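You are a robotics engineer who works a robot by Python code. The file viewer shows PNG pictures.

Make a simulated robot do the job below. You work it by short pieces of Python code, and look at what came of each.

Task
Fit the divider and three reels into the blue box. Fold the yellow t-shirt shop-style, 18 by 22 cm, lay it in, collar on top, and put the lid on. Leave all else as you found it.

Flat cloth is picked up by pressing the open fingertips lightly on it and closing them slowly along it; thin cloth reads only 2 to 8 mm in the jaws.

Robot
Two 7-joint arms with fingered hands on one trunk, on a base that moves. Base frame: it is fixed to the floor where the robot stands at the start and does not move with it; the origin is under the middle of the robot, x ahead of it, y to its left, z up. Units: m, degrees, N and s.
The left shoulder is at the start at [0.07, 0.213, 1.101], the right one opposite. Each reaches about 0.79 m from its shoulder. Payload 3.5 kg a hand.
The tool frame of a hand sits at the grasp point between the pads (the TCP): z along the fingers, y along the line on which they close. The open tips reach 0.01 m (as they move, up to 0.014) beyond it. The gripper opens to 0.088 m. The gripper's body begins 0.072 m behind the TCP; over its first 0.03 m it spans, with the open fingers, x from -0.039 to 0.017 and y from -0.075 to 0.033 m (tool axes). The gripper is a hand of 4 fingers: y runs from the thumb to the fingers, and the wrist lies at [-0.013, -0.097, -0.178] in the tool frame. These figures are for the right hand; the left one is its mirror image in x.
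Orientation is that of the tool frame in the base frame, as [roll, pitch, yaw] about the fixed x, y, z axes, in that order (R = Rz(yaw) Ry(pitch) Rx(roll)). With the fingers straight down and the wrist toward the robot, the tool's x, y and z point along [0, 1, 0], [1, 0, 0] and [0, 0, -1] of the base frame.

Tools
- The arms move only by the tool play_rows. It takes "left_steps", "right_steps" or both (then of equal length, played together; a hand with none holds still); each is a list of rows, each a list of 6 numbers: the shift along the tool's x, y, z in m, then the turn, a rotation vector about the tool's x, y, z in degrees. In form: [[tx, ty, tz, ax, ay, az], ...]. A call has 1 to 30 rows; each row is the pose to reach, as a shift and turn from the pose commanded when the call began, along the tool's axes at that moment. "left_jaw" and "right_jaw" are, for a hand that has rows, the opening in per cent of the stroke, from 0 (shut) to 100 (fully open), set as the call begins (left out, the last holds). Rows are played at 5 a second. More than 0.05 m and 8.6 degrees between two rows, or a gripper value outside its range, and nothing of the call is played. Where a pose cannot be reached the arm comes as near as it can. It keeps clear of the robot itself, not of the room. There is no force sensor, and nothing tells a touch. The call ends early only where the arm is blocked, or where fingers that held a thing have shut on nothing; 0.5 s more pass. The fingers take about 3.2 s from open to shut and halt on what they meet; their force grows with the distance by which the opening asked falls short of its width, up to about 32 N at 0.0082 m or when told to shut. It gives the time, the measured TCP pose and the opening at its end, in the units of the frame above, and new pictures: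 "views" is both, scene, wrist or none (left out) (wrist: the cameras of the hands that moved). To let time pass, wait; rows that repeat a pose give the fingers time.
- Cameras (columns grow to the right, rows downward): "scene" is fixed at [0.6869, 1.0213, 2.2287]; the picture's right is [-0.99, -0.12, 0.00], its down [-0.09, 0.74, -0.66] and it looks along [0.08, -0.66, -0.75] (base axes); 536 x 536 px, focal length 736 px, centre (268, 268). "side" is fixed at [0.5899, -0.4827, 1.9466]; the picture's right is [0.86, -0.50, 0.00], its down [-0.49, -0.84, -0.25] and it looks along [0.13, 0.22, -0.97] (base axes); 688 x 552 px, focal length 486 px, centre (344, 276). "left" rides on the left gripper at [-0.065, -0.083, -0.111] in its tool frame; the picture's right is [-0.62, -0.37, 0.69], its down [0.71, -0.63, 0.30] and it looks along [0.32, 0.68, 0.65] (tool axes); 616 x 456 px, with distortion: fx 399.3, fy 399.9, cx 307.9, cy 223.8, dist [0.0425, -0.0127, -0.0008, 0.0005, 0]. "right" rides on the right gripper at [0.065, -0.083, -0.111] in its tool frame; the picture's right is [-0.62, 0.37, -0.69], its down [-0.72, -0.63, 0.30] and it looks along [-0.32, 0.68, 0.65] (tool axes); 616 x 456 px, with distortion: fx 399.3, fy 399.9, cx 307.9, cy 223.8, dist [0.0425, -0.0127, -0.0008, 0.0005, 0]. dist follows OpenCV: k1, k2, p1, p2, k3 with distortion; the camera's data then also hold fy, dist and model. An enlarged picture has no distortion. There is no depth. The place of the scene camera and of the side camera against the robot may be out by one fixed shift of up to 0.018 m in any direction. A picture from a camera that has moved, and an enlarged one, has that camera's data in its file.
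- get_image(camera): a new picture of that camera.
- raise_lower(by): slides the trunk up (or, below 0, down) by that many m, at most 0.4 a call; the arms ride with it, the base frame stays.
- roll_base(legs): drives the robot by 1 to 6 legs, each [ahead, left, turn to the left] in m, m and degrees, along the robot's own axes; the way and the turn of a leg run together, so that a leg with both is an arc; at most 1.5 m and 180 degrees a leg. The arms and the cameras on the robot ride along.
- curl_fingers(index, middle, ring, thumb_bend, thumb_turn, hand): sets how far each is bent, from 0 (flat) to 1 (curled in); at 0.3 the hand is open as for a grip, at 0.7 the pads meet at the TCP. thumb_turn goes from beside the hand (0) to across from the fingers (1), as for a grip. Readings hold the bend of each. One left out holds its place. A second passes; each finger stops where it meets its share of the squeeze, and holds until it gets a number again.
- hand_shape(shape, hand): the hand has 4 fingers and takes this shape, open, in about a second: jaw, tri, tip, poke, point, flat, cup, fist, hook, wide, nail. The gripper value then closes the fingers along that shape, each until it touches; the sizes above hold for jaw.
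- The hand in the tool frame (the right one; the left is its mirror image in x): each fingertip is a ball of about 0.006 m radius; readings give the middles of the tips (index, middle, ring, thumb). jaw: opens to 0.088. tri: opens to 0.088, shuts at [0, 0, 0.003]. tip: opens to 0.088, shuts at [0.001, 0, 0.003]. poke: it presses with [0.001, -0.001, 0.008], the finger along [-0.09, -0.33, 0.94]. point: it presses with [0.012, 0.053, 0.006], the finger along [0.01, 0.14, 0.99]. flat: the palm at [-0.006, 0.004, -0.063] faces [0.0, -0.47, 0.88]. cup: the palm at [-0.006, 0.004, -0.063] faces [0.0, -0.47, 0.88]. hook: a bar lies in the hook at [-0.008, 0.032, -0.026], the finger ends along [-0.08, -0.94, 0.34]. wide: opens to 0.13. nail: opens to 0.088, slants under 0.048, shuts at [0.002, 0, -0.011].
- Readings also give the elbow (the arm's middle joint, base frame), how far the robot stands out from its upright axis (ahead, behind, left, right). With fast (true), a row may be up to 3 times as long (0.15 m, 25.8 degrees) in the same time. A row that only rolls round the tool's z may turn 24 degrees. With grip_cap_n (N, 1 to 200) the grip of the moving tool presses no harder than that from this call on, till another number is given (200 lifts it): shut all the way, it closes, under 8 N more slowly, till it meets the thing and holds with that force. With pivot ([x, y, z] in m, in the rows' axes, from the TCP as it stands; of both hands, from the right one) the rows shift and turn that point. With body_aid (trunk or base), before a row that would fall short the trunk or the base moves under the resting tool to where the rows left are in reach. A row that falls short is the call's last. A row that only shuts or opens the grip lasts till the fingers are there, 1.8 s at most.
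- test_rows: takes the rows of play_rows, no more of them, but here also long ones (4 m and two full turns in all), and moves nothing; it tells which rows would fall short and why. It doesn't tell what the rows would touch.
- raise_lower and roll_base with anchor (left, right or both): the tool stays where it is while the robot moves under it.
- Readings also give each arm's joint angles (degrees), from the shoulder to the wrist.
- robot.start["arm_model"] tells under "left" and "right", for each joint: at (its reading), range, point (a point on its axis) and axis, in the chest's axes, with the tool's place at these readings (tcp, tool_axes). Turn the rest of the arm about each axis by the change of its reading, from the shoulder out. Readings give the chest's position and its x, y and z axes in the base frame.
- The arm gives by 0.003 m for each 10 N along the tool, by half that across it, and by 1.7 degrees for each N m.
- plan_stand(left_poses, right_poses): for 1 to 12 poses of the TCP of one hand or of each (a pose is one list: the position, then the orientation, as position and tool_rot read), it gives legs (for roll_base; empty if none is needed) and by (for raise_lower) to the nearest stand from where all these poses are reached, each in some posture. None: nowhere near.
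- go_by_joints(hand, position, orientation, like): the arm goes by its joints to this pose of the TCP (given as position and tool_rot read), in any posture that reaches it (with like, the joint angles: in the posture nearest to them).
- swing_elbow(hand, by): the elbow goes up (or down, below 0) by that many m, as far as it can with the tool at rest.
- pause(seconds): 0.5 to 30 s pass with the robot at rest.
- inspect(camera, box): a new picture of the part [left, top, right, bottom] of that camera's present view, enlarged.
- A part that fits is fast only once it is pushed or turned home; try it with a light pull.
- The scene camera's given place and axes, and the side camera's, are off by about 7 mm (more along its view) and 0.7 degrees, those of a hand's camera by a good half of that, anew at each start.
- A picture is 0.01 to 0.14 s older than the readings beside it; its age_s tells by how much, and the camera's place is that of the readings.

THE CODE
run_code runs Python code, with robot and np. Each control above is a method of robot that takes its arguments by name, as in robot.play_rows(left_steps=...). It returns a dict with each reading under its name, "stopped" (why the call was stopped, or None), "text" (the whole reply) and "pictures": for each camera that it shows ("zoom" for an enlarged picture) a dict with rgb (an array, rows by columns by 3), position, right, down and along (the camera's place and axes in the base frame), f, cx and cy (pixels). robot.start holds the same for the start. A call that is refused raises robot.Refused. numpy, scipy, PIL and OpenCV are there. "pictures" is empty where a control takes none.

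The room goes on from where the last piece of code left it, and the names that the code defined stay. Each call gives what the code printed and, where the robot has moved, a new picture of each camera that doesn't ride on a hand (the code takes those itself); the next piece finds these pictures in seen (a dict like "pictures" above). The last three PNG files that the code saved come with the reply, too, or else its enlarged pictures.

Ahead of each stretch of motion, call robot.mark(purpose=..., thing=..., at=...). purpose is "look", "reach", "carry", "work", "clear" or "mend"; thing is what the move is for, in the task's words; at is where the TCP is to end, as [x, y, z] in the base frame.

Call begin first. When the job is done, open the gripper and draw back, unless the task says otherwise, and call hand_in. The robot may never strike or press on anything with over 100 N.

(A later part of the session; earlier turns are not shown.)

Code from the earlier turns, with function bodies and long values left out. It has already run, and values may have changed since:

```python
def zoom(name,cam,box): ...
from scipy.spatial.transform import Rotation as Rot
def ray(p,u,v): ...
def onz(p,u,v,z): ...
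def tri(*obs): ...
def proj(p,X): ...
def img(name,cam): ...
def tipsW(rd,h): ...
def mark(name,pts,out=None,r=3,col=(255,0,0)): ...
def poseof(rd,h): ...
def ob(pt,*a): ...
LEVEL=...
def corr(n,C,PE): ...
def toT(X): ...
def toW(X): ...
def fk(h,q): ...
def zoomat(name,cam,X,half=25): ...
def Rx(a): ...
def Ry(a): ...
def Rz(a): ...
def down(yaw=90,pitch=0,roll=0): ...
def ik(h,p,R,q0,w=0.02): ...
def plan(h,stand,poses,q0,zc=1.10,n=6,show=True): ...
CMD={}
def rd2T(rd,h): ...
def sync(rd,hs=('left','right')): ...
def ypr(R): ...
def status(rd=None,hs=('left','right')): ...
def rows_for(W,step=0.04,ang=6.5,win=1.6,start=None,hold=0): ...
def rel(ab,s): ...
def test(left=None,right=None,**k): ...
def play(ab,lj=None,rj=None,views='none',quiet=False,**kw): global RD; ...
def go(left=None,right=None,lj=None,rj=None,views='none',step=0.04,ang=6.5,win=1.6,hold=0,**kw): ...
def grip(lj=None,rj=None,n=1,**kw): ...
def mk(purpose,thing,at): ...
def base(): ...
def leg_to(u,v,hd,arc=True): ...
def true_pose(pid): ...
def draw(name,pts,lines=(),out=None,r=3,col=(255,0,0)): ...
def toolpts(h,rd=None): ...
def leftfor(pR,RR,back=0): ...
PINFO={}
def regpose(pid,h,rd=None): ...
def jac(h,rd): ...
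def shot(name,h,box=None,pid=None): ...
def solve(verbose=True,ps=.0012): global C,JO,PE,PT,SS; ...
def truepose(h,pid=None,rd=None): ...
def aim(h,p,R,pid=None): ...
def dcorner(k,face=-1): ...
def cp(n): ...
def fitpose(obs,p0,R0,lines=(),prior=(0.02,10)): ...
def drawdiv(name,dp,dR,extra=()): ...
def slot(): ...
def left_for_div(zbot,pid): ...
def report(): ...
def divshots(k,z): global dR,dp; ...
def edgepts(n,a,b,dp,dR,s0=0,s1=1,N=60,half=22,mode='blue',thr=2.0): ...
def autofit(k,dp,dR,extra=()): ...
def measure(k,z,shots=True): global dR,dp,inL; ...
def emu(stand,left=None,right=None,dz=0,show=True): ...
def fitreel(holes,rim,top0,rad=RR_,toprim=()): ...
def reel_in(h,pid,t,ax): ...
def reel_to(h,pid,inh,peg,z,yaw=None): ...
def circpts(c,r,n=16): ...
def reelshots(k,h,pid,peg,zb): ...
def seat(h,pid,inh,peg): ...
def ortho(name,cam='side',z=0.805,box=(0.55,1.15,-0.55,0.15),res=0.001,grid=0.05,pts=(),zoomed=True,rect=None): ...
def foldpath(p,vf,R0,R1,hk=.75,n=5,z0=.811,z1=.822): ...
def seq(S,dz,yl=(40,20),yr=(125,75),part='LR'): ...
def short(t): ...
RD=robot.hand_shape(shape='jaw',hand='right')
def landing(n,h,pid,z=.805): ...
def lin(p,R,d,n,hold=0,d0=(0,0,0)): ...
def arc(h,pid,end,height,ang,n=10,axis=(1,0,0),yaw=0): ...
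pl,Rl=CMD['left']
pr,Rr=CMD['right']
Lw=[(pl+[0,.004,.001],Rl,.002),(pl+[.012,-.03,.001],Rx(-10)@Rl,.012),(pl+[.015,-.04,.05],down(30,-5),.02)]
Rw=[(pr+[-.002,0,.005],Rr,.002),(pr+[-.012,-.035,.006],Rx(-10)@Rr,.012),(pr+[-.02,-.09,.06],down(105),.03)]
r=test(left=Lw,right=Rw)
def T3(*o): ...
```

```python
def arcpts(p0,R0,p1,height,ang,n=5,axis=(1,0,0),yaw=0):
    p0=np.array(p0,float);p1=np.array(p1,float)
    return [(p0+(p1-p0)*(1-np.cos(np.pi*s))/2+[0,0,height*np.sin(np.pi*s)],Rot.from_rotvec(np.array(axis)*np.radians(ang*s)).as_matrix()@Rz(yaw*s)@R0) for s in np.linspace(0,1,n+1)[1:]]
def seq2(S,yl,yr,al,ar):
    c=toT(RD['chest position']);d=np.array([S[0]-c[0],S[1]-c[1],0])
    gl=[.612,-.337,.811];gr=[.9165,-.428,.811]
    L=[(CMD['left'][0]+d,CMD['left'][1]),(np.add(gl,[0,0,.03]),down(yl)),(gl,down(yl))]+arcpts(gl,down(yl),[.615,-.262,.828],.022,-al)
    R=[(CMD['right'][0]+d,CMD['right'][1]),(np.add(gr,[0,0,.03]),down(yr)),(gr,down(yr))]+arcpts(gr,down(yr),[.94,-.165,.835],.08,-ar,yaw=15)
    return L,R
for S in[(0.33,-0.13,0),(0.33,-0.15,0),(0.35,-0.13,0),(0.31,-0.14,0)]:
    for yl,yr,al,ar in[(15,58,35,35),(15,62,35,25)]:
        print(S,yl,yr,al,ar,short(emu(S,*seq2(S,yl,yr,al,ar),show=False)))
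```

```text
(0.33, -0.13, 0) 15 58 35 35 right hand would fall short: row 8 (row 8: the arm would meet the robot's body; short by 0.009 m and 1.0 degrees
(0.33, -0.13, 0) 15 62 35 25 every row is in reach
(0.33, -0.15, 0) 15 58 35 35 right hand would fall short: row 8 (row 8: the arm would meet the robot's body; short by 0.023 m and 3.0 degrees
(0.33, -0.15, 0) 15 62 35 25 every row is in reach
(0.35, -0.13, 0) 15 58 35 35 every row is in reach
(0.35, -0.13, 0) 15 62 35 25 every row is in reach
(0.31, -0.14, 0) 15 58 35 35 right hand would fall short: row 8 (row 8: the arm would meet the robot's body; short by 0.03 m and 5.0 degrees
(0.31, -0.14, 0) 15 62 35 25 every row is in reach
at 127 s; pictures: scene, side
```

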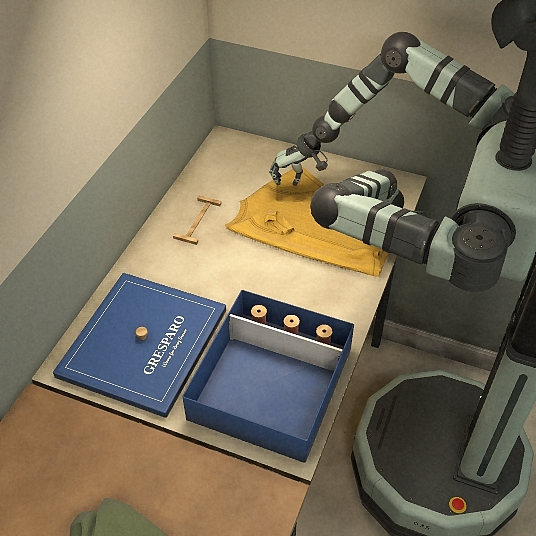

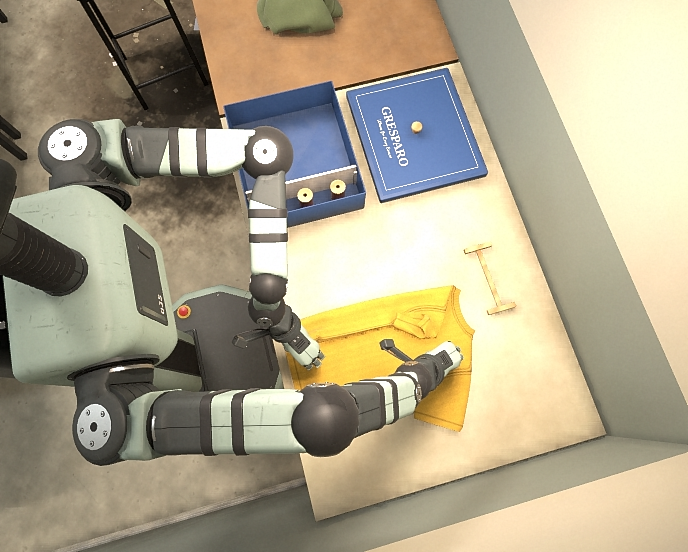

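```python
mk('reach','yellow t-shirt',[.9165,-.428,.811])
RD=robot.roll_base(legs=[[0.038,-0.076,0]]);sync(RD);status()
gl=np.array([.611,-.337,.835]);gr=np.array([.9165,-.426,.838])
Lw=[(gl+[.012,.012,.02],down(18)),(gl,down(15),.015)];Rw=[(gr+[.008,.012,.025],down(64)),(gr,down(58),.015)]
r=test(left=Lw,right=Rw)
if 'every row' in r['text']:
    go(left=Lw,right=Rw,lj=32,rj=32,step=.025)
    print(RD['left_fingertips'],RD['right_fingertips'])
    shot('L38','left');shot('R38','right')
    ortho('o7',box=(0.55,1.10,-0.5,0.1),res=.0008,z=.806)
```

```text
t 128.9 stopped None base T [ 0.3501 -0.1308] 0.17 chest z 1.2324
  left [ 0.6721 -0.2725  0.875 ] [30.1 -5.   0. ] w 0.0307 err [0. 0. 0.] [0. 0. 0.] elbow [0.71 0.03 1.22] q [ 89.  -6.  66. 106.  44.  31. -48.]
  right [ 0.9545 -0.356   0.8889] [105.2   0.1  -0.3] w 0.0333 err [0. 0. 0.] [0. 0. 0.] elbow [ 0.7  -0.41  1.31] q [112.  14.   4.  85.  -8.   6. -27.]
10 rows; every row is in reach
left fingertips at the last pose, as now bent (base frame): [[0.501, -0.502, 0.833], [0.515, -0.502, 0.833], [0.529, -0.502, 0.835], [0.506, -0.458, 0.832]]
right fingertips at the last pose, as now bent (base frame): [[0.797, -0.657, 0.836], [0.787, -0.667, 0.836], [0.777, -0.676, 0.839], [0.764, -0.629, 0.837]]
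t 132.1 stopped None base T [ 0.3502 -0.1306] 0.27 chest z 1.2334
  left [ 0.6108 -0.3367  0.8356] [15.3 -0.2  0.1] w 0.0278 err [-0.2  0.3  0.6] [0.2 0.1 0.3] elbow [ 0.69 -0.02  1.18] q [ 81. -16.  60.  98.  30.  32. -65.]
  right [ 0.9169 -0.4268  0.839 ] [58.1 -0.1 -0.2] w 0.0268 err [ 0.4 -0.8  1. ] [ 0.2 -0.   0.1] elbow [ 0.71 -0.4   1.28] q [105.  14.  13.  88.  27.  19.  18.]
[[-0.0047, 0.019, 0.0036], [0.009, 0.021, 0.0031], [0.0229, 0.0205, 0.0009], [0.0003, -0.0206, 0.0022]] [[0.0056, 0.0199, 0.003], [-0.0091, 0.0199, 0.0046], [-0.0224, 0.0196, -0.0005], [0.0005, -0.0208, 0.0038]]
at 132 s; pictures: scene, side, L38.png, R38.png, o7.png
```

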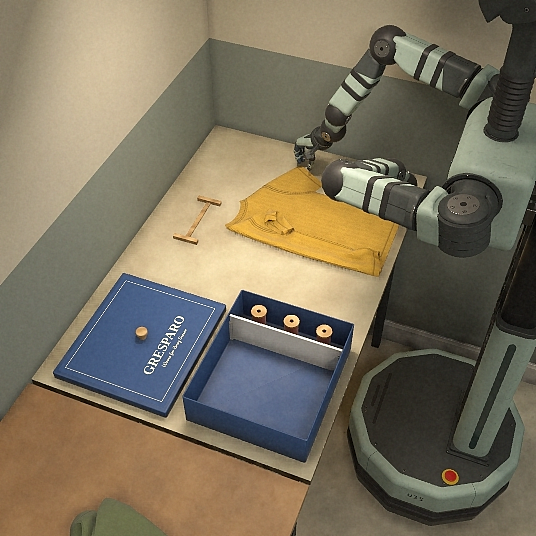

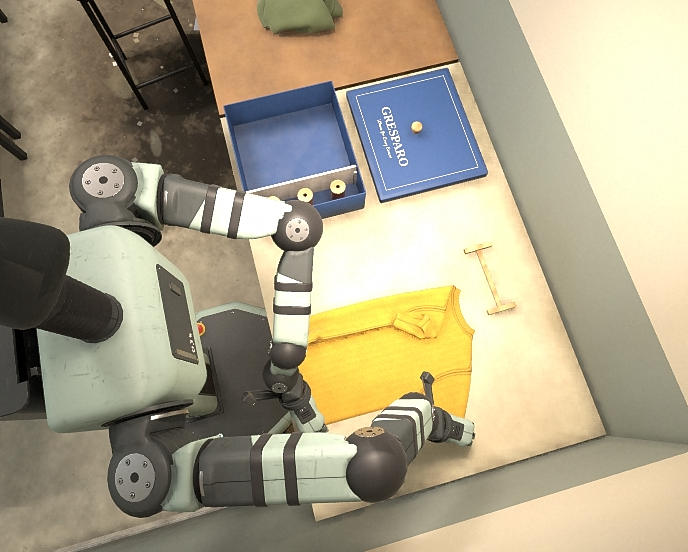

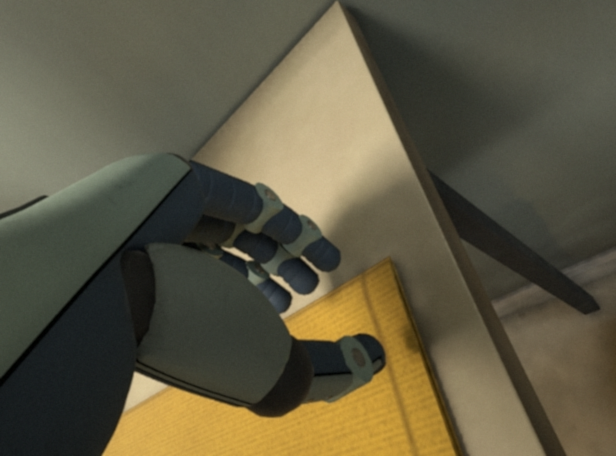

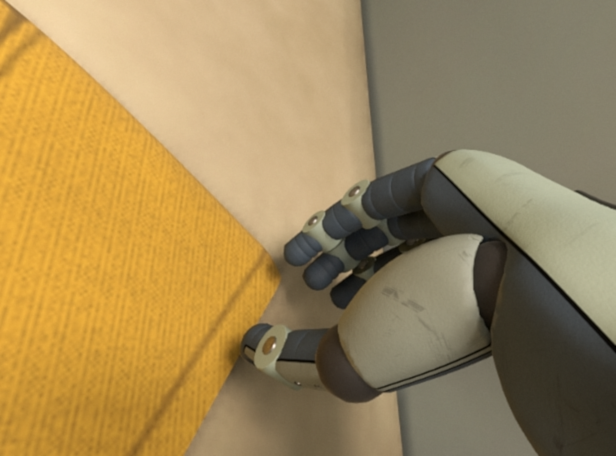

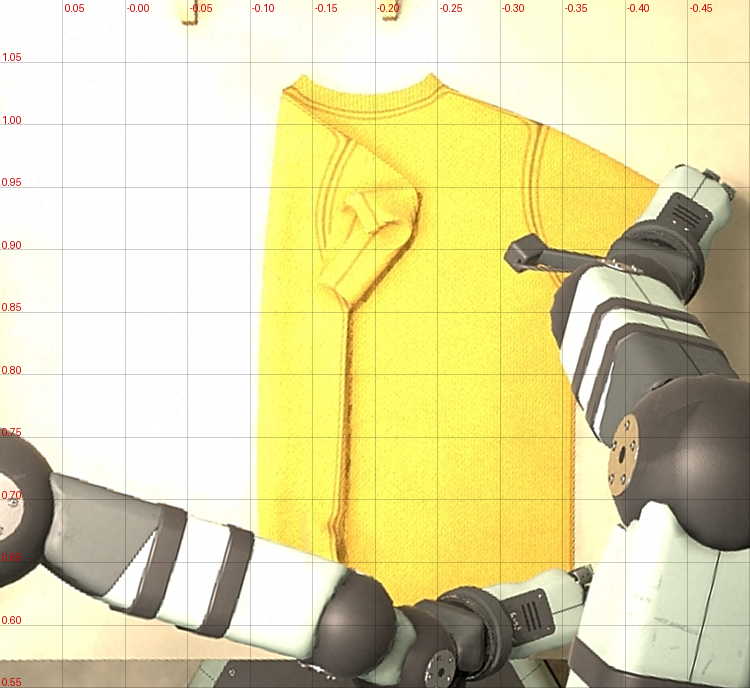

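```python
for k,X,n,src,uv in(('hemR2',[.5955,-.3588,.805],'L38','o2_raw',(390,258)),('slvRo2',[.9285,-.4528,.808],'R38','o6_raw',(280,284))):
    a=proj(cp(src),toW(X));ob(k,(src,a[0],a[1],1.5),(n,*uv,2));PT[k]=toW(X);LEVEL[6][0].append(k)
ob('tcorner',('L38',337,2,2),('wall_scene',412,251,1.5),('side0',316,521,.7));PT['tcorner']=toW([.57,-.545,.802])
solve(False)
for h,pid in(('left','L38'),('right','R38')):
    tp,tR=truepose(h,pid);print(h,tp,ypr(tR),(toT(PE[pid][:3])*1000).round(1));print(tp+np.array(RD[h+'_fingertips'])@tR.T)
print(toT(PT['hemR2']),toT(PT['slvRo2']),toT(PT['tcorner']))
landing('L38','left','L38');landing('R38','right','R38')
```

```text
left [ 0.6101 -0.3374  0.8336] [15.6 -0.2 -0.3] [-0.7 -0.7 -2. ]
[[ 0.6107 -0.357   0.83  ]
 [ 0.6245 -0.3552  0.8305]
 [ 0.6377 -0.351   0.8328]
 [ 0.6049 -0.3175  0.8315]]
right [ 0.9146 -0.4306  0.8365] [58.  0. -0.] [-2.3 -3.8 -2.5]
[[ 0.9345 -0.4364  0.8335]
 [ 0.9267 -0.4489  0.8319]
 [ 0.9194 -0.46    0.837 ]
 [ 0.8972 -0.4192  0.8327]]
[ 0.5962 -0.3583  0.8046] [ 0.9285 -0.453   0.804 ] [ 0.5734 -0.5451  0.8014]
at 132 s; pictures: L38.png, R38.png
```

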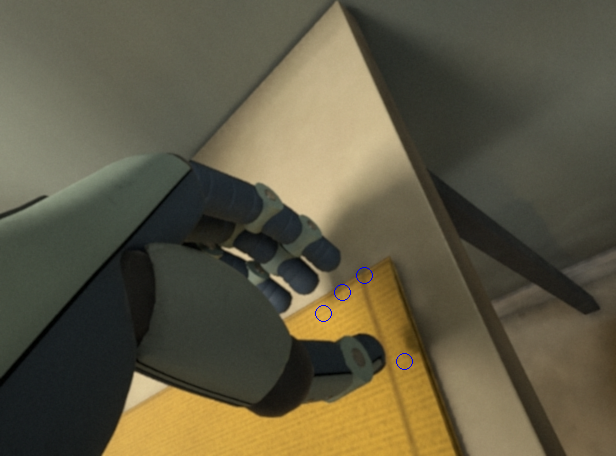

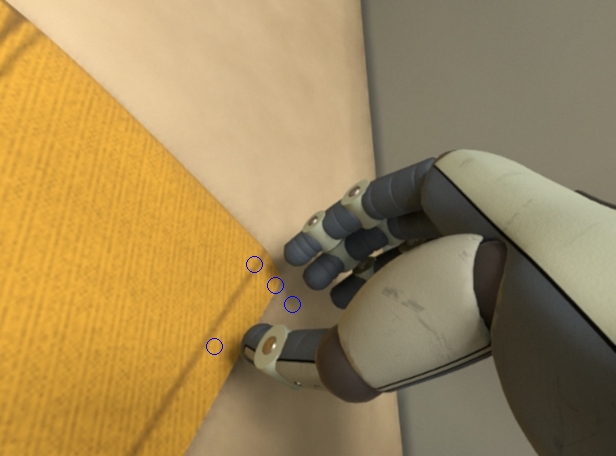

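```python
a=aim('left',[.611,-.3345,.8115],down(15,0.5),'L38');b=aim('right',[.9140,-.4275,.8122],down(58,0.8),'R38')
mk('reach','yellow t-shirt',b[0])
e0={h:(rd2T(RD,h)[0]-CMD[h][0])[2] for h in CMD}
go(left=[(a[0]+[0,0,.006],a[1],.012),(*a,.004)],right=[(b[0]+[0,0,.006],b[1],.012),(*b,.004)],win=1.2)
press={h:(rd2T(RD,h)[0]-CMD[h][0])[2]-e0[h] for h in CMD};print(press)
shot('L39','left',[250,200,500,420]);shot('R39','right',[140,190,390,410])
```

```text
t 133.6 stopped None base T [ 0.3501 -0.1307] 0.27 chest z 1.2327
  left [ 0.6117 -0.3337  0.8148] [14.3  0.8  0.1] w 0.0279 err [-0.1  0.4  1.9] [-0.1 -0.3 -0.1] elbow [ 0.69 -0.01  1.15] q [ 76. -13.  59.  95.  25.  32. -73.]
  right [ 0.9162 -0.4237  0.8158] [58.1  0.9  0. ] w 0.0274 err [ 0.3 -0.8  2.1] [-0.  -0.1  0.1] elbow [ 0.71 -0.4   1.26] q [101.  12.  13.  84.  27.  20.  19.]
{'left': np.float64(0.0013402760045629902), 'right': np.float64(0.0010978399376512238)}
at 134 s; pictures: scene, side, L39.png, R39.png
```

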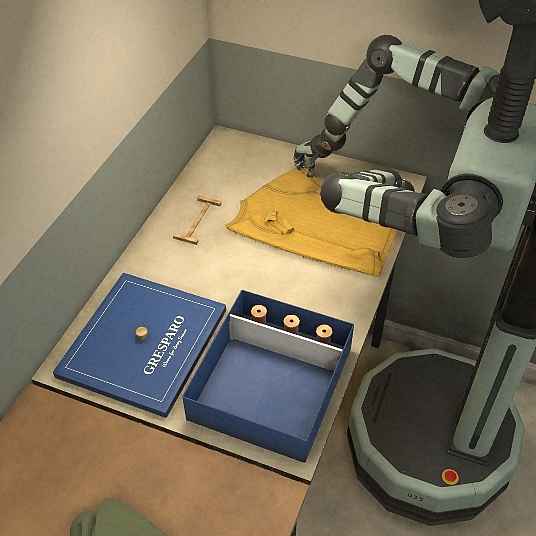

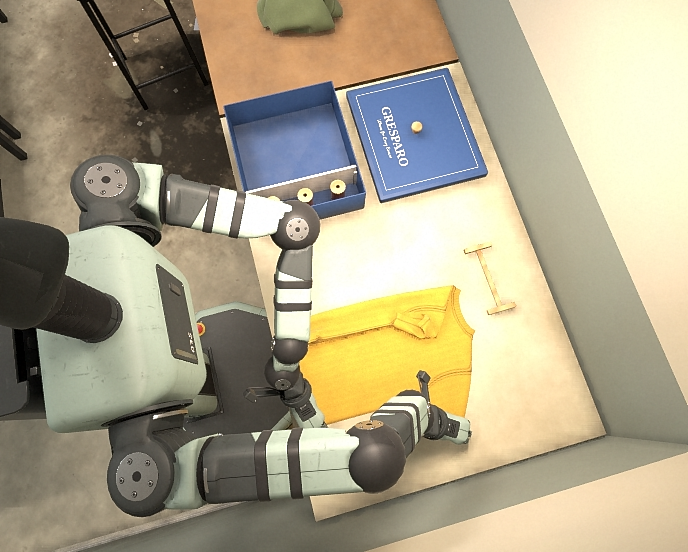

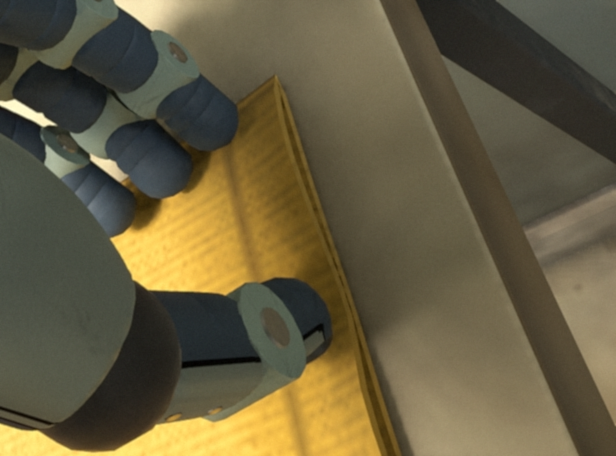

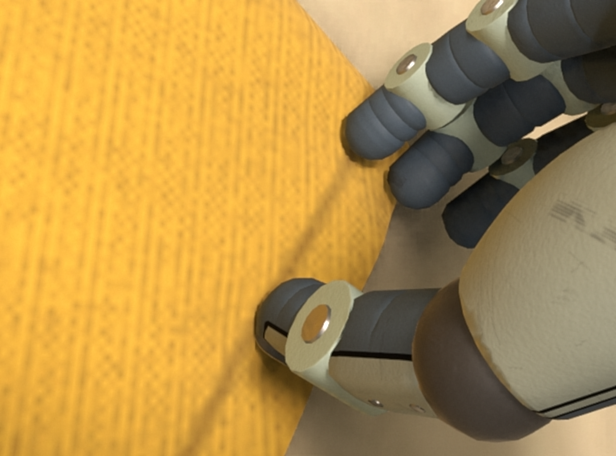

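```python
mk('work','yellow t-shirt',CMD['right'][0])
grip(lj=0,rj=0,n=2)
print(RD['left_fingertips'],RD['right_fingertips'])
shot('L40','left',[220,170,500,420]);shot('R40','right',[130,170,410,420])
ortho('o8',box=(0.55,1.10,-0.5,0.1),res=.0008,z=.806)
```

```text
t 135.7 stopped None base T [ 0.3502 -0.1306] 0.27 chest z 1.2324
  left [ 0.6114 -0.3334  0.8151] [14.3  0.9  0.1] w 0.0 err [-0.5  0.7  2.2] [-0.2 -0.3 -0.1] elbow [ 0.69 -0.01  1.15] q [ 76. -14.  59.  95.  25.  32. -73.]
  right [ 0.9161 -0.4229  0.8166] [58.1  0.8  0. ] w 0.0 err [ 0.2 -0.   2.9] [ 0.  -0.   0.1] elbow [ 0.71 -0.4   1.26] q [101.  12.  13.  85.  27.  20.  18.]
[[-0.0058, 0.0029, 0.004], [0.0068, 0.0039, 0.0033], [0.0221, -0.0014, 0.0014], [0.0011, -0.0067, 0.0033]] [[0.0061, 0.0018, 0.0025], [-0.0085, 0.0026, 0.0041], [-0.023, -0.0005, 0.0], [-0.0007, -0.0068, 0.0043]]
at 137 s; pictures: scene, side, L40.png, R40.png, o8.png
```

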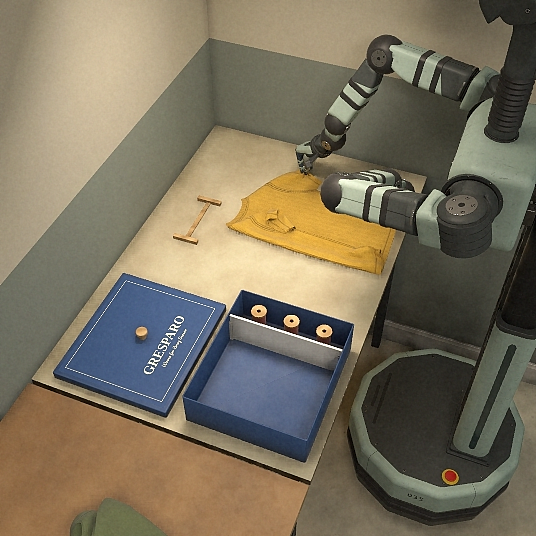

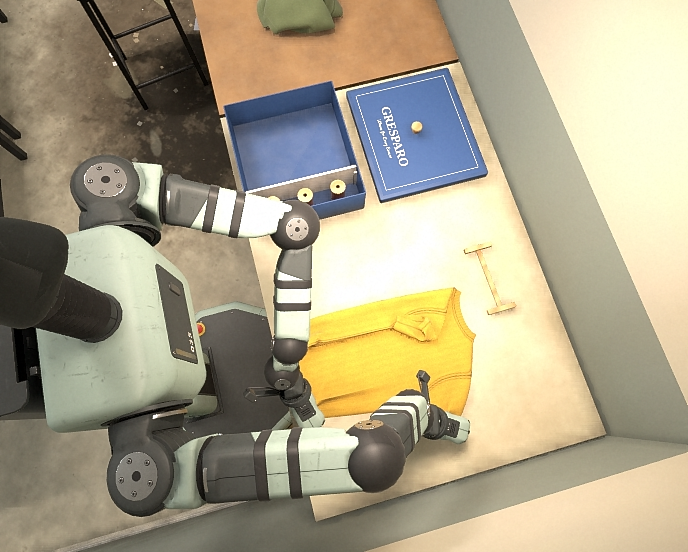

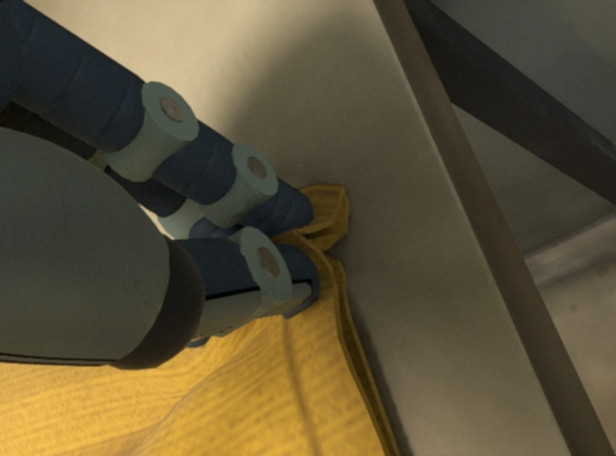

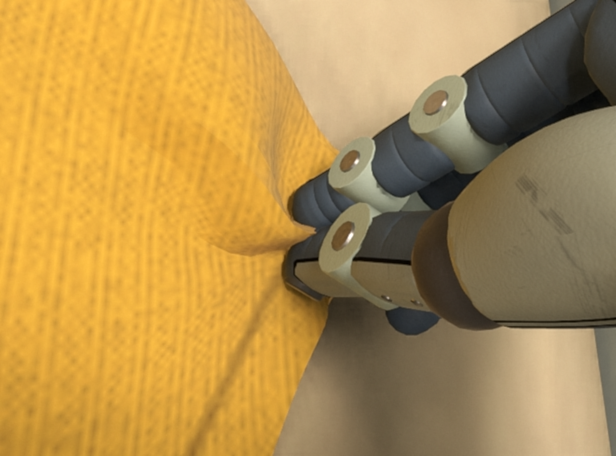

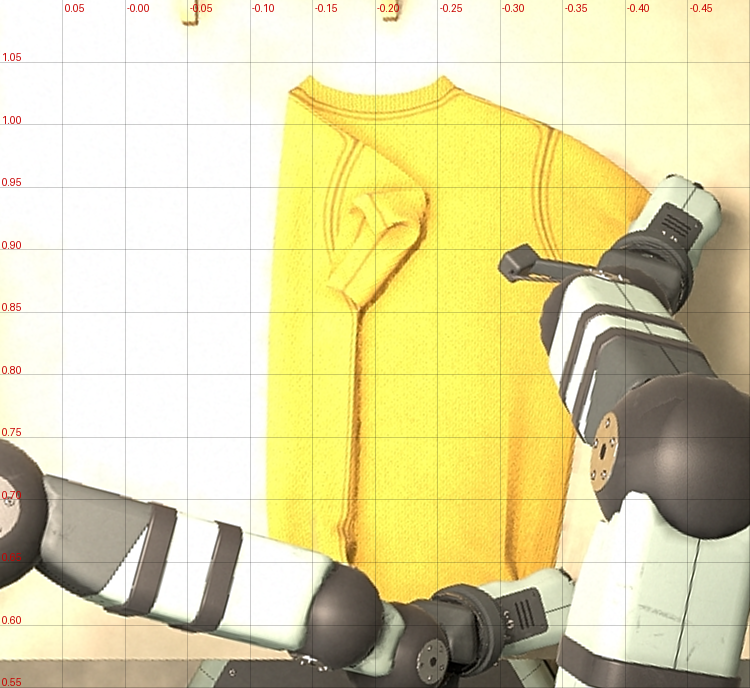

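```python
Lw=arc('left','L38',[.612,-.267,.824],.022,-35);Rw=arc('right','R38',[.938,-.182,.838],.075,-33,yaw=15)
r=test(left=Lw,right=Rw,step=.018)
if 'every row' in r['text']:
    mk('work','yellow t-shirt',Rw[-1][0])
    go(left=Lw,right=Rw,step=.017)
    shot('L41','left');shot('R41','right')
    ortho('o9',box=(0.55,1.10,-0.5,0.1),res=.0008,z=.808)
```

```text
20 rows; every row is in reach
left fingertips at the last pose, as now bent (base frame): [[0.52, -0.418, 0.824], [0.533, -0.419, 0.822], [0.549, -0.414, 0.819], [0.526, -0.409, 0.818]]
right fingertips at the last pose, as now bent (base frame): [[0.869, -0.409, 0.832], [0.863, -0.42, 0.839], [0.852, -0.426, 0.85], [0.859, -0.41, 0.833]]
clock: 141.7
left_position: [0.5072, -0.4777, 0.8152]
left_tool_rot: [179.2, 0.0, -0.4]
left_gripper_width: 0.0
left_shape: jaw
left_bend: [0.7, 0.7, 0.72, 0.7, 1.0]
left_fingertips: [[-0.0058, 0.0029, 0.004], [0.0068, 0.0039, 0.0033], [0.0221, -0.0014, 0.0014], [0.0011, -0.0067, 0.0033]]
left_joint angles: [76.5, -13.5, 58.8, 95.6, 25.7, 32.4, -72.9]
left_elbow: [0.6639, -0.183, 1.1519]
right_position: [0.7798, -0.6399, 0.8167]
right_tool_rot: [179.4, -0.2, 43.5]
right_gripper_width: 0.0
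right_shape: jaw
right_bend: [0.7, 0.71, 0.72, 0.7, 1.0]
right_fingertips: [[0.0061, 0.0018, 0.0025], [-0.0085, 0.0026, 0.0041], [-0.023, -0.0005, 0.0], [-0.0004, -0.0062, 0.0041]]
right_joint angles: [89.3, 33.5, 49.3, 82.4, 43.6, 33.0, -8.6]
right_elbow: [0.5319, -0.6421, 1.2089]
left joints allow a turn about the tool's z of: [60.0, -40.0]
right joints allow a turn about the tool's z of: [50.0, -120.0]
trunk travel left (down, up): [-0.795, 0.045]
robot x, y, heading: [0.3056, -0.215, -14.5]
stands out: [0.6, 0.26, 0.28, 0.44]
chest position: [0.3078, -0.2157, 1.2315]
chest axes: [[0.9679, -0.2513, -0.0027], [0.2513, 0.9679, 0.0006], [0.0025, -0.0013, 1.0]]
stopped in row 1 (right hand): the arm was blocked; the commanded pose is now the measured one
t 141.7 stopped stopped in row 1 (right hand): the arm was blocked; the commanded pose is now the measured one base T [ 0.3501 -0.1306] 0.17 chest z 1.2315
  left [ 0.6116 -0.3337  0.8152] [14.3  0.8  0. ] w 0.0 err [ -1.8 -66.5  -8.6] [35.  -0.4 -0. ] elbow [ 0.69 -0.01  1.15] q [ 76. -14.  59.  96.  26.  32. -73.]
  right [ 0.9164 -0.4216  0.8167] [58.2  0.6 -0.2] w 0.0 err [ -23.8 -243.6  -20.8] [ 33.1  -4.2 -14.5] elbow [ 0.68 -0.49  1.21] q [89. 34. 49. 82. 44. 33. -9.]
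Traceback (most recent call last):
  File "code84", line 6, in <module>
    go(left=Lw,right=Rw,step=.017)
    ~~^^^^^^^^^^^^^^^^^^^^^^^^^^^^
  File "code15", line 61, in go
    return play(rows_for(W,step,ang,win,hold=hold),lj,rj,views,**kw)
  File "code15", line 56, in play
    print(RD['text']);status(RD,list(ab));sync(RD,list(ab));raise RuntimeError('stopped')
                                                            ^^^^^^^^^^^^^^^^^^^^^^^^^^^^^
RuntimeError: stopped
at 142 s; pictures: scene, side
```

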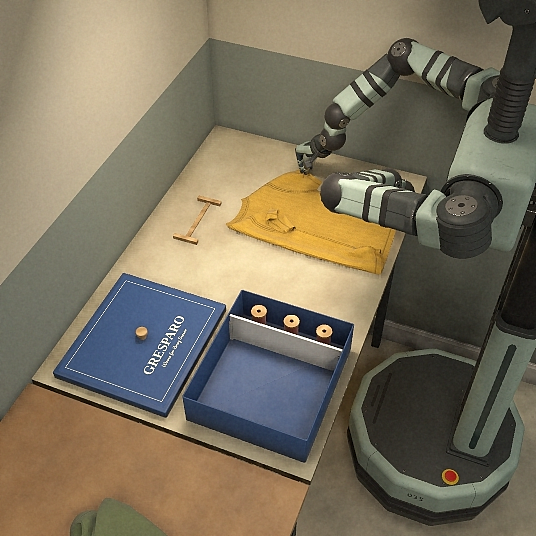

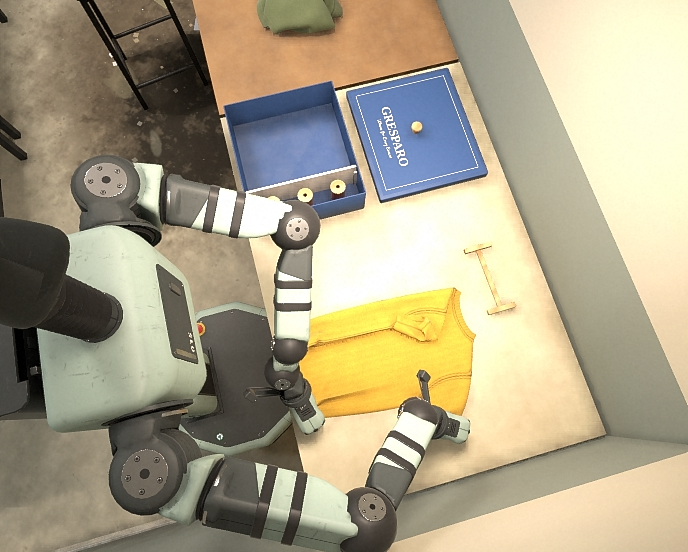

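```python
mk('mend','yellow t-shirt',CMD['right'][0])
RD=robot.swing_elbow(hand='right',by=0.06);status();sync(RD)
c=toT(RD['chest position']);S=(c[0],c[1],base()[2])
for al,yw in((-15,62),(0,62),(-25,62)):
    Rw=arc('right','R38',[.938,-.182,.838],.075,al,yaw=yw,n=6)
    print(al,yw);plan('right',S,Rw,RD['right_joint angles'],zc=c[2],n=2)
```

```text
t 143.9 stopped None base T [ 0.3502 -0.1306] 0.27 chest z 1.2313
  left [ 0.6121 -0.3342  0.8155] [14.3  0.8  0.1] w 0.0 err [ 0.4 -0.5  0.3] [-0.   0.1  0. ] elbow [ 0.69 -0.01  1.15] q [ 77. -14.  59.  96.  26.  32. -73.]
  right [ 0.9167 -0.4219  0.8168] [58.1  1.  -0.3] w 0.0 err [ 0.3 -0.3  0.1] [-0.1 -0.4 -0.1] elbow [ 0.71 -0.36  1.26] q [102.   3.   1.  86.  20.  18.  29.]
-15 62
right [ 0.9183 -0.4056  0.8559] q [109.   2.  -1.  92.  14.  19.  20.] err 0.000 elbow [ 0.71 -0.35  1.3 ] wrist [ 0.8  -0.35  1.1 ]
right [ 0.9226 -0.361   0.8876] q [115.  -3.  -0.  96.  12.  18.  13.] err 0.000 elbow [ 0.7  -0.32  1.33] wrist [ 0.8  -0.32  1.13]
right [ 0.9285 -0.3     0.9036] q [117. -10.   3.  96.  11.  15.   9.] err 0.000 elbow [ 0.69 -0.29  1.34] wrist [ 0.8  -0.28  1.15]
right [ 0.9344 -0.2391  0.8994] q [116. -16.   5.  90.  10.  10.   3.] err 0.000 elbow [ 0.69 -0.26  1.33] wrist [ 0.8  -0.23  1.14]
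right [ 0.9387 -0.1945  0.8763] q [111. -20.   4.  82.   7.   6.  -4.] err 0.000 elbow [ 0.69 -0.24  1.3 ] wrist [ 0.81 -0.2   1.12]
right [ 0.9403 -0.1781  0.8404] q [103. -20.   3.  73.   4.   3. -14.] err 0.000 elbow [ 0.7  -0.24  1.27] wrist [ 0.82 -0.2   1.09]
0 62
right [ 0.9183 -0.4056  0.8559] q [109.   3.  -2.  93.  11.  19.  19.] err 0.000 elbow [ 0.71 -0.36  1.3 ] wrist [ 0.8  -0.37  1.1 ]
right [ 0.9226 -0.361   0.8876] q [115.   0.  -1.  97.   6.  19.  11.] err 0.000 elbow [ 0.7  -0.34  1.33] wrist [ 0.8  -0.35  1.13]
right [ 0.9285 -0.3     0.9036] q [118.  -4.   2.  96.   3.  17.   6.] err 0.000 elbow [ 0.69 -0.32  1.34] wrist [ 0.8  -0.31  1.15]
right [ 0.9344 -0.2391  0.8994] q [116.  -9.   4.  92.  -0.  14.   1.] err 0.000 elbow [ 0.7  -0.29  1.33] wrist [ 0.81 -0.27  1.14]
right [ 0.9387 -0.1945  0.8763] q [110. -12.   4.  84.  -5.  12.  -6.] err 0.000 elbow [ 0.7  -0.28  1.3 ] wrist [ 0.82 -0.25  1.12]
right [ 0.9403 -0.1781  0.8404] q [102. -12.   1.  76. -13.  10. -15.] err 0.000 elbow [ 0.71 -0.28  1.27] wrist [ 0.83 -0.26  1.08]
-25 62
right [ 0.9183 -0.4056  0.8559] q [109.   0.  -1.  92.  16.  19.  21.] err 0.000 elbow [ 0.71 -0.34  1.3 ] wrist [ 0.8  -0.35  1.1 ]
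right [ 0.9226 -0.361   0.8876] q [114.  -6.   0.  96.  16.  18.  15.] err 0.000 elbow [ 0.7  -0.31  1.33] wrist [ 0.8  -0.31  1.13]
right [ 0.9285 -0.3     0.9036] q [117. -13.   3.  95.  16.  13.  10.] err 0.000 elbow [ 0.69 -0.27  1.34] wrist [ 0.8  -0.26  1.14]
right [ 0.9344 -0.2391  0.8994] q [115. -20.   6.  88.  17.   7.   4.] err 0.000 elbow [ 0.68 -0.24  1.32] wrist [ 0.8  -0.2   1.14]
right [ 0.9387 -0.1945  0.8763] q [109. -20.  12.  78.  21.   2. -10.] err 0.000 elbow [ 0.69 -0.23  1.29] wrist [ 0.81 -0.17  1.12]
right [ 0.9403 -0.1781  0.8404] q [101. -20.  12.  67.  22.  -2. -24.] err 0.000 elbow [ 0.7  -0.23  1.26] wrist [ 0.82 -0.16  1.09]
at 144 s; pictures: scene, side
```

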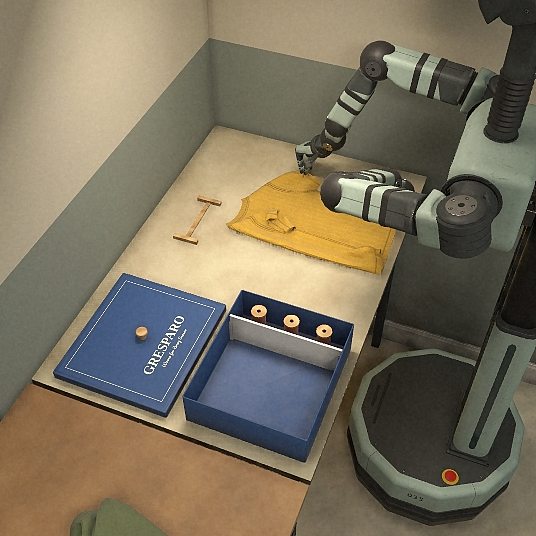

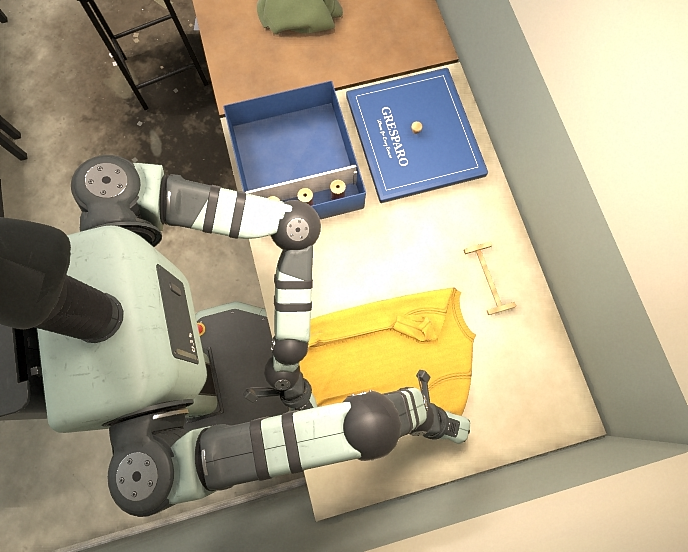

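```python
Lw=arc('left','L38',[.612,-.267,.824],.022,-35);Rw=arc('right','R38',[.938,-.182,.838],.075,0,yaw=62)
r=test(left=Lw,right=Rw,step=.018)
if 'every row' in r['text']:
    mk('work','yellow t-shirt',Rw[-1][0])
    go(left=Lw[:6],right=Rw[:6],step=.017)
    shot('L41','left');shot('R41','right')
```

```text
20 rows; every row is in reach
left fingertips at the last pose, as now bent (base frame): [[0.519, -0.417, 0.825], [0.532, -0.418, 0.823], [0.548, -0.413, 0.821], [0.526, -0.409, 0.819]]
right fingertips at the last pose, as now bent (base frame): [[0.865, -0.403, 0.837], [0.87, -0.416, 0.836], [0.87, -0.432, 0.84], [0.859, -0.411, 0.836]]
t 147.2 stopped None base T [ 0.3502 -0.1307] 0.27 chest z 1.2309
  left [ 0.6118 -0.289   0.8427] [13.3 21.1  5.3] w 0.0 err [-0.8  0.9 -0.6] [ 0.1  0.2 -0.1] elbow [0.7  0.09 1.13] q [  74.    5.   46.  111.  -18.   31. -102.]
  right [ 0.9317 -0.2617  0.9029] [95.4  0.8 -0.2] w 0.0 err [-0.4  0.7 -0.7] [-0.1  0.2  0.1] elbow [ 0.69 -0.3   1.34] q [118.  -8.   3.  95.   1.  15.   4.]
at 147 s; pictures: scene, side, L41.png, R41.png
```

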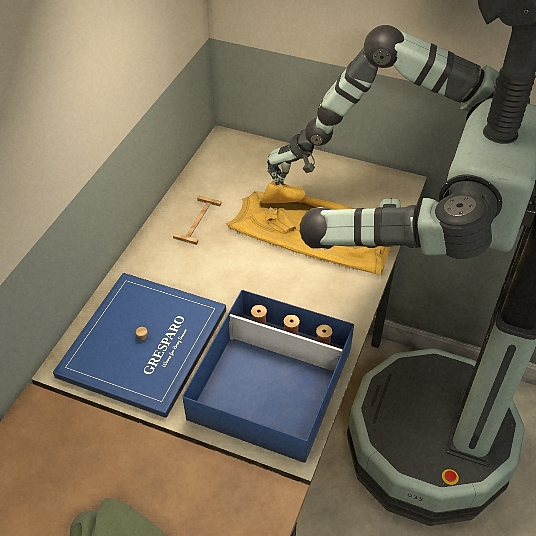

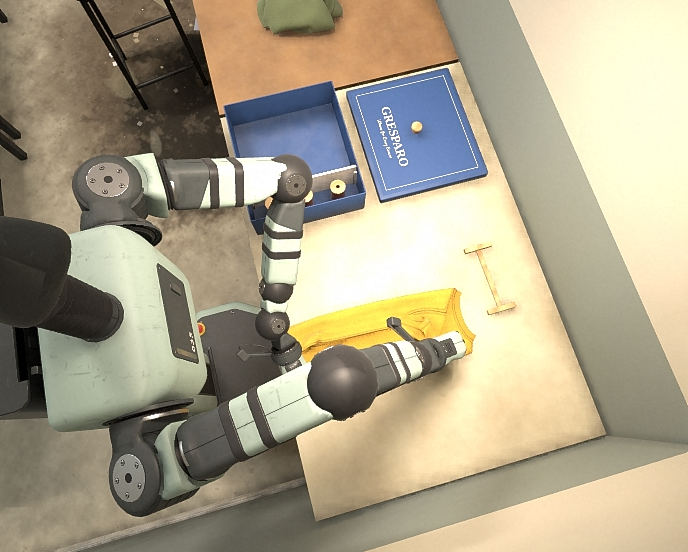

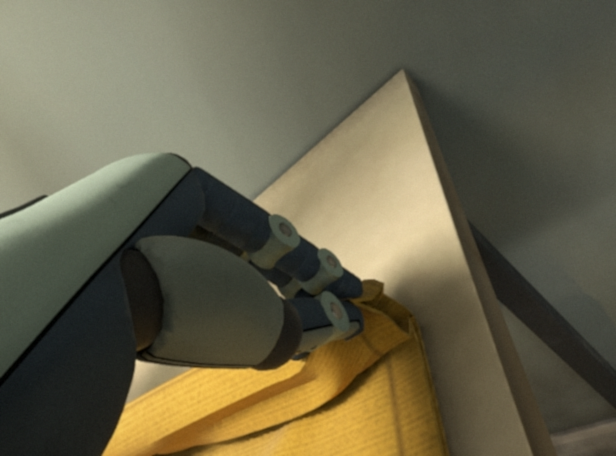

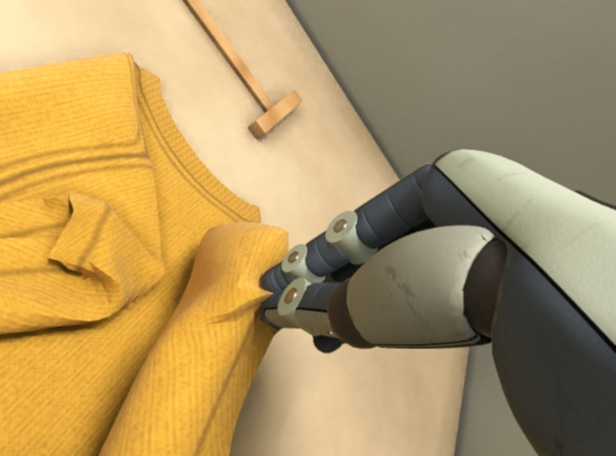

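```python
go(left=Lw[6:],right=Rw[6:],step=.015)
shot('L42','left');shot('R42','right')
ortho('o10',box=(0.55,1.10,-0.5,0.1),res=.0008,z=.808)
```

```text
t 149.8 stopped None base T [ 0.3502 -0.1306] 0.27 chest z 1.2312
  left [ 0.6127 -0.2652  0.8263] [11.6 34.9  8.1] w 0.0 err [-0.2  1.3  0.2] [ 0.1 -0.1 -0.2] elbow [0.67 0.13 1.08] q [  64.   13.   40.  104.  -39.   14. -117.]
  right [ 0.9395 -0.1771  0.8395] [120.4   0.6  -0.4] w 0.0 err [-0.8  1.  -0.9] [-0.1  0.4  0.3] elbow [ 0.71 -0.29  1.27] q [103. -10.   4.  76. -11.   9. -18.]
at 150 s; pictures: scene, side, L42.png, R42.png, o10.png
```

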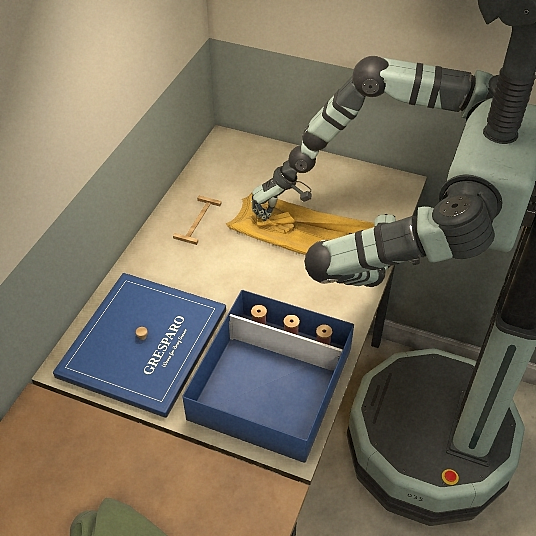

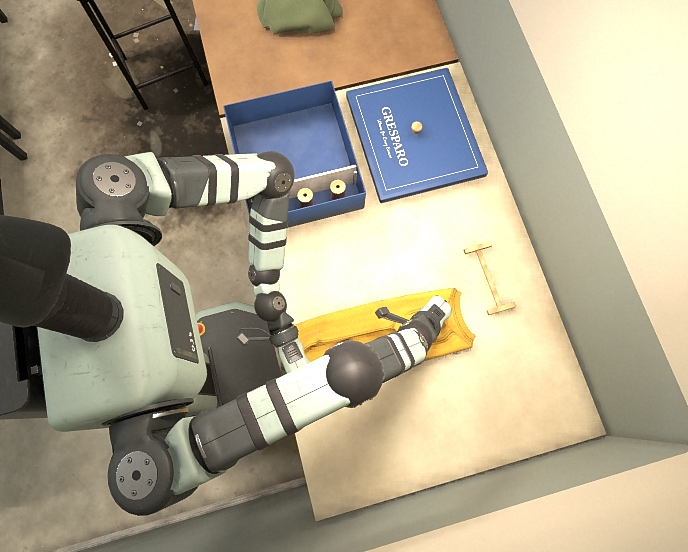

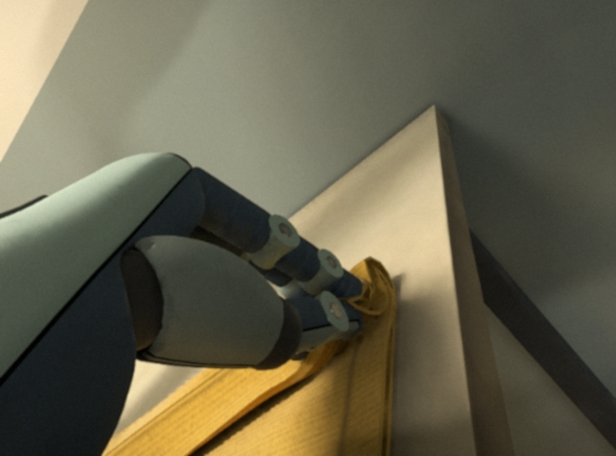

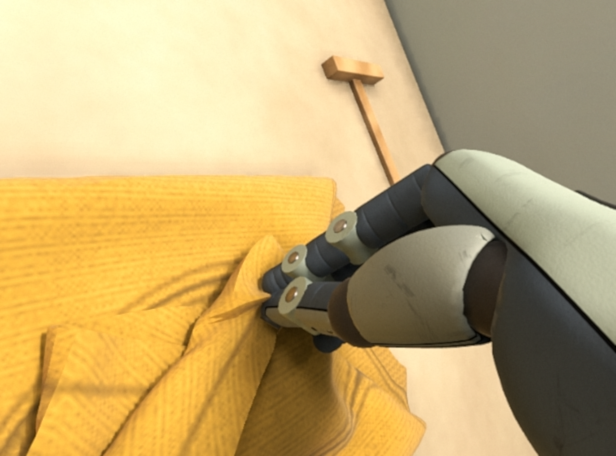

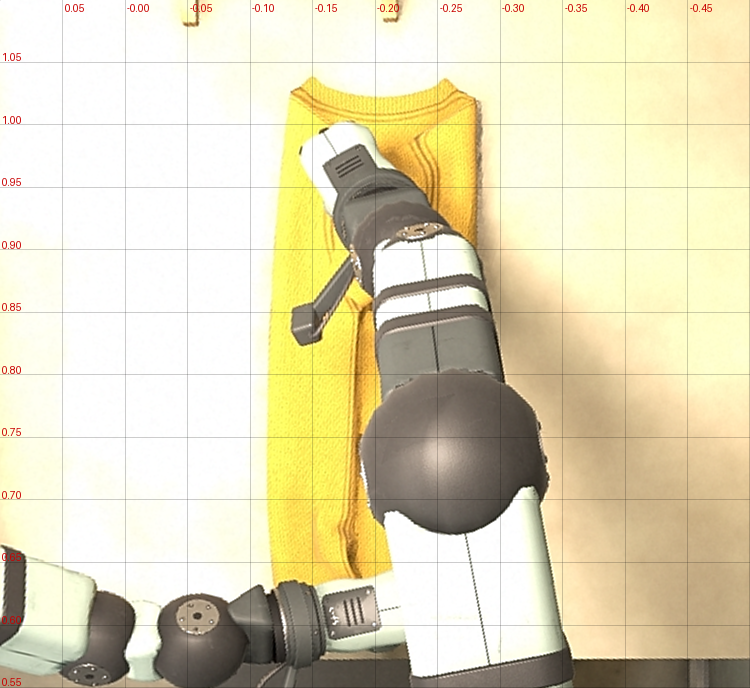

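```python
ortho('o10c',cam='scene',box=(0.55,1.10,-0.4,0.0),res=.0007,z=.812)
zoomat('c42','scene',toW([.8,-.22,.82]),90)
PE['L42']=PE['L38']+(PINFO['L42'][1]-PINFO['L38'][1])@JO['left']
for uv in[(370,257),(207,368),(160,403),(108,452),(393,440)]:
    print(uv,[toT(onz(cp('L42'),*uv,z)) for z in(.808,.815)])
```

```text
(370, 257) [array([ 0.6106, -0.315 ,  0.808 ]), array([ 0.6024, -0.2987,  0.815 ])]
(207, 368) [array([ 0.7401, -0.3061,  0.808 ]), array([ 0.7189, -0.2908,  0.815 ])]
(160, 403) [array([ 0.7879, -0.299 ,  0.808 ]), array([ 0.762 , -0.2843,  0.815 ])]
(108, 452) [array([ 0.8304, -0.2776,  0.808 ]), array([ 0.8001, -0.2651,  0.815 ])]
(393, 440) [array([ 0.5897, -0.2156,  0.808 ]), array([ 0.5837, -0.2094,  0.815 ])]
at 150 s; pictures: o10c.png, c42.png
```

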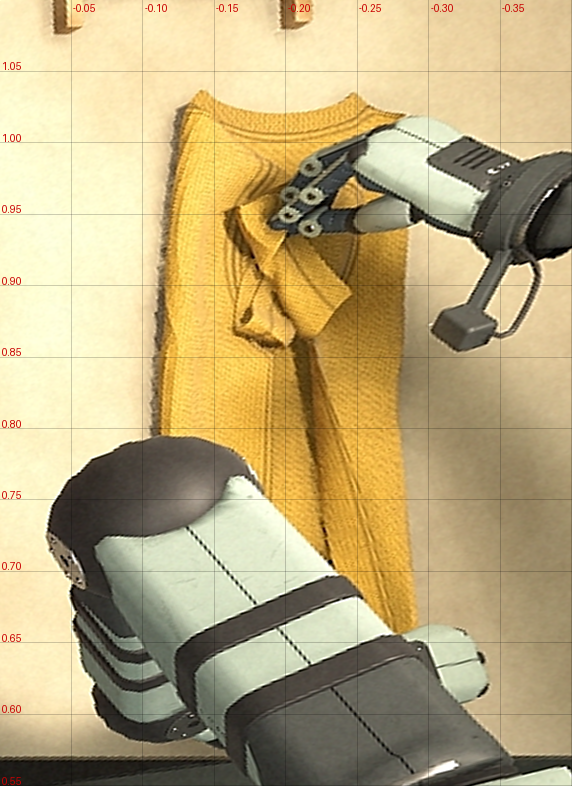

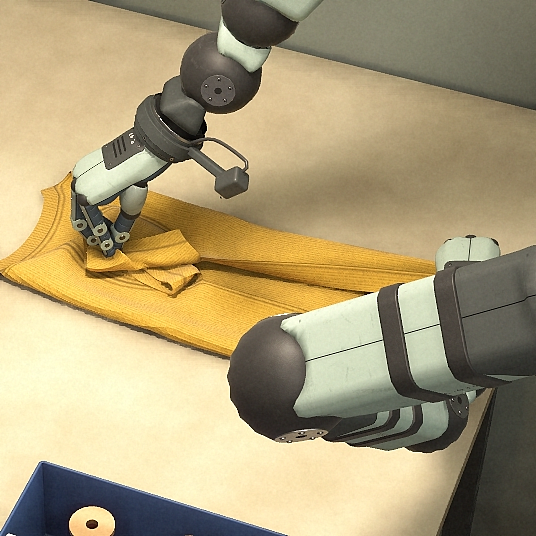

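```python
pl,Rl=CMD['left'];pr,Rr=CMD['right']
Lw=[(pl+[0,.001,.001],Rx(15)@Rl,.002),(pl+[.006,.036,.001],Rx(24)@Rl,.012),(pl+[.012,.07,.05],down(28,5),.02)]
Rw=[(pr+[0,-.012,.0],Rr,.004),(pr+[-.004,-.016,.02],Rr,.012),(pr+[-.02,-.03,.075],down(118),.03)]
r=test(left=Lw,right=Rw)
if 'every row' in r['text']:
    mk('clear','yellow t-shirt',Rw[-1][0])
    go(left=Lw,right=Rw,lj=36,rj=36,win=1.3)
    shot('L43','left');shot('R43','right')
    ortho('o11',box=(0.55,1.10,-0.4,0.0),res=.0007,z=.808)
```

```text
11 rows; every row is in reach
left fingertips at the last pose, as now bent (base frame): [[0.55, -0.351, 0.872], [0.563, -0.35, 0.872], [0.577, -0.342, 0.874], [0.555, -0.342, 0.872]]
right fingertips at the last pose, as now bent (base frame): [[0.837, -0.427, 0.912], [0.843, -0.44, 0.911], [0.842, -0.456, 0.915], [0.833, -0.434, 0.912]]
t 152.6 stopped None base T [ 0.3502 -0.1306] 0.27 chest z 1.2321
  left [ 0.6252 -0.1955  0.8757] [28.1  5.3 -0.1] w 0.0313 err [ 0.3  0.9 -0.4] [-0.2 -0.2  0.1] elbow [0.71 0.11 1.21] q [ 89.  10.  51. 130.  16.  52. -67.]
  right [ 0.9204 -0.2063  0.9148] [118.2  -0.2  -0.2] w 0.0316 err [ 0.   1.8 -0.6] [0.1 0.3 0.2] elbow [ 0.69 -0.3   1.35] q [118.  -8.   3.  93. -12.  10. -17.]
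at 153 s; pictures: scene, side, L43.png, R43.png, o11.png
```

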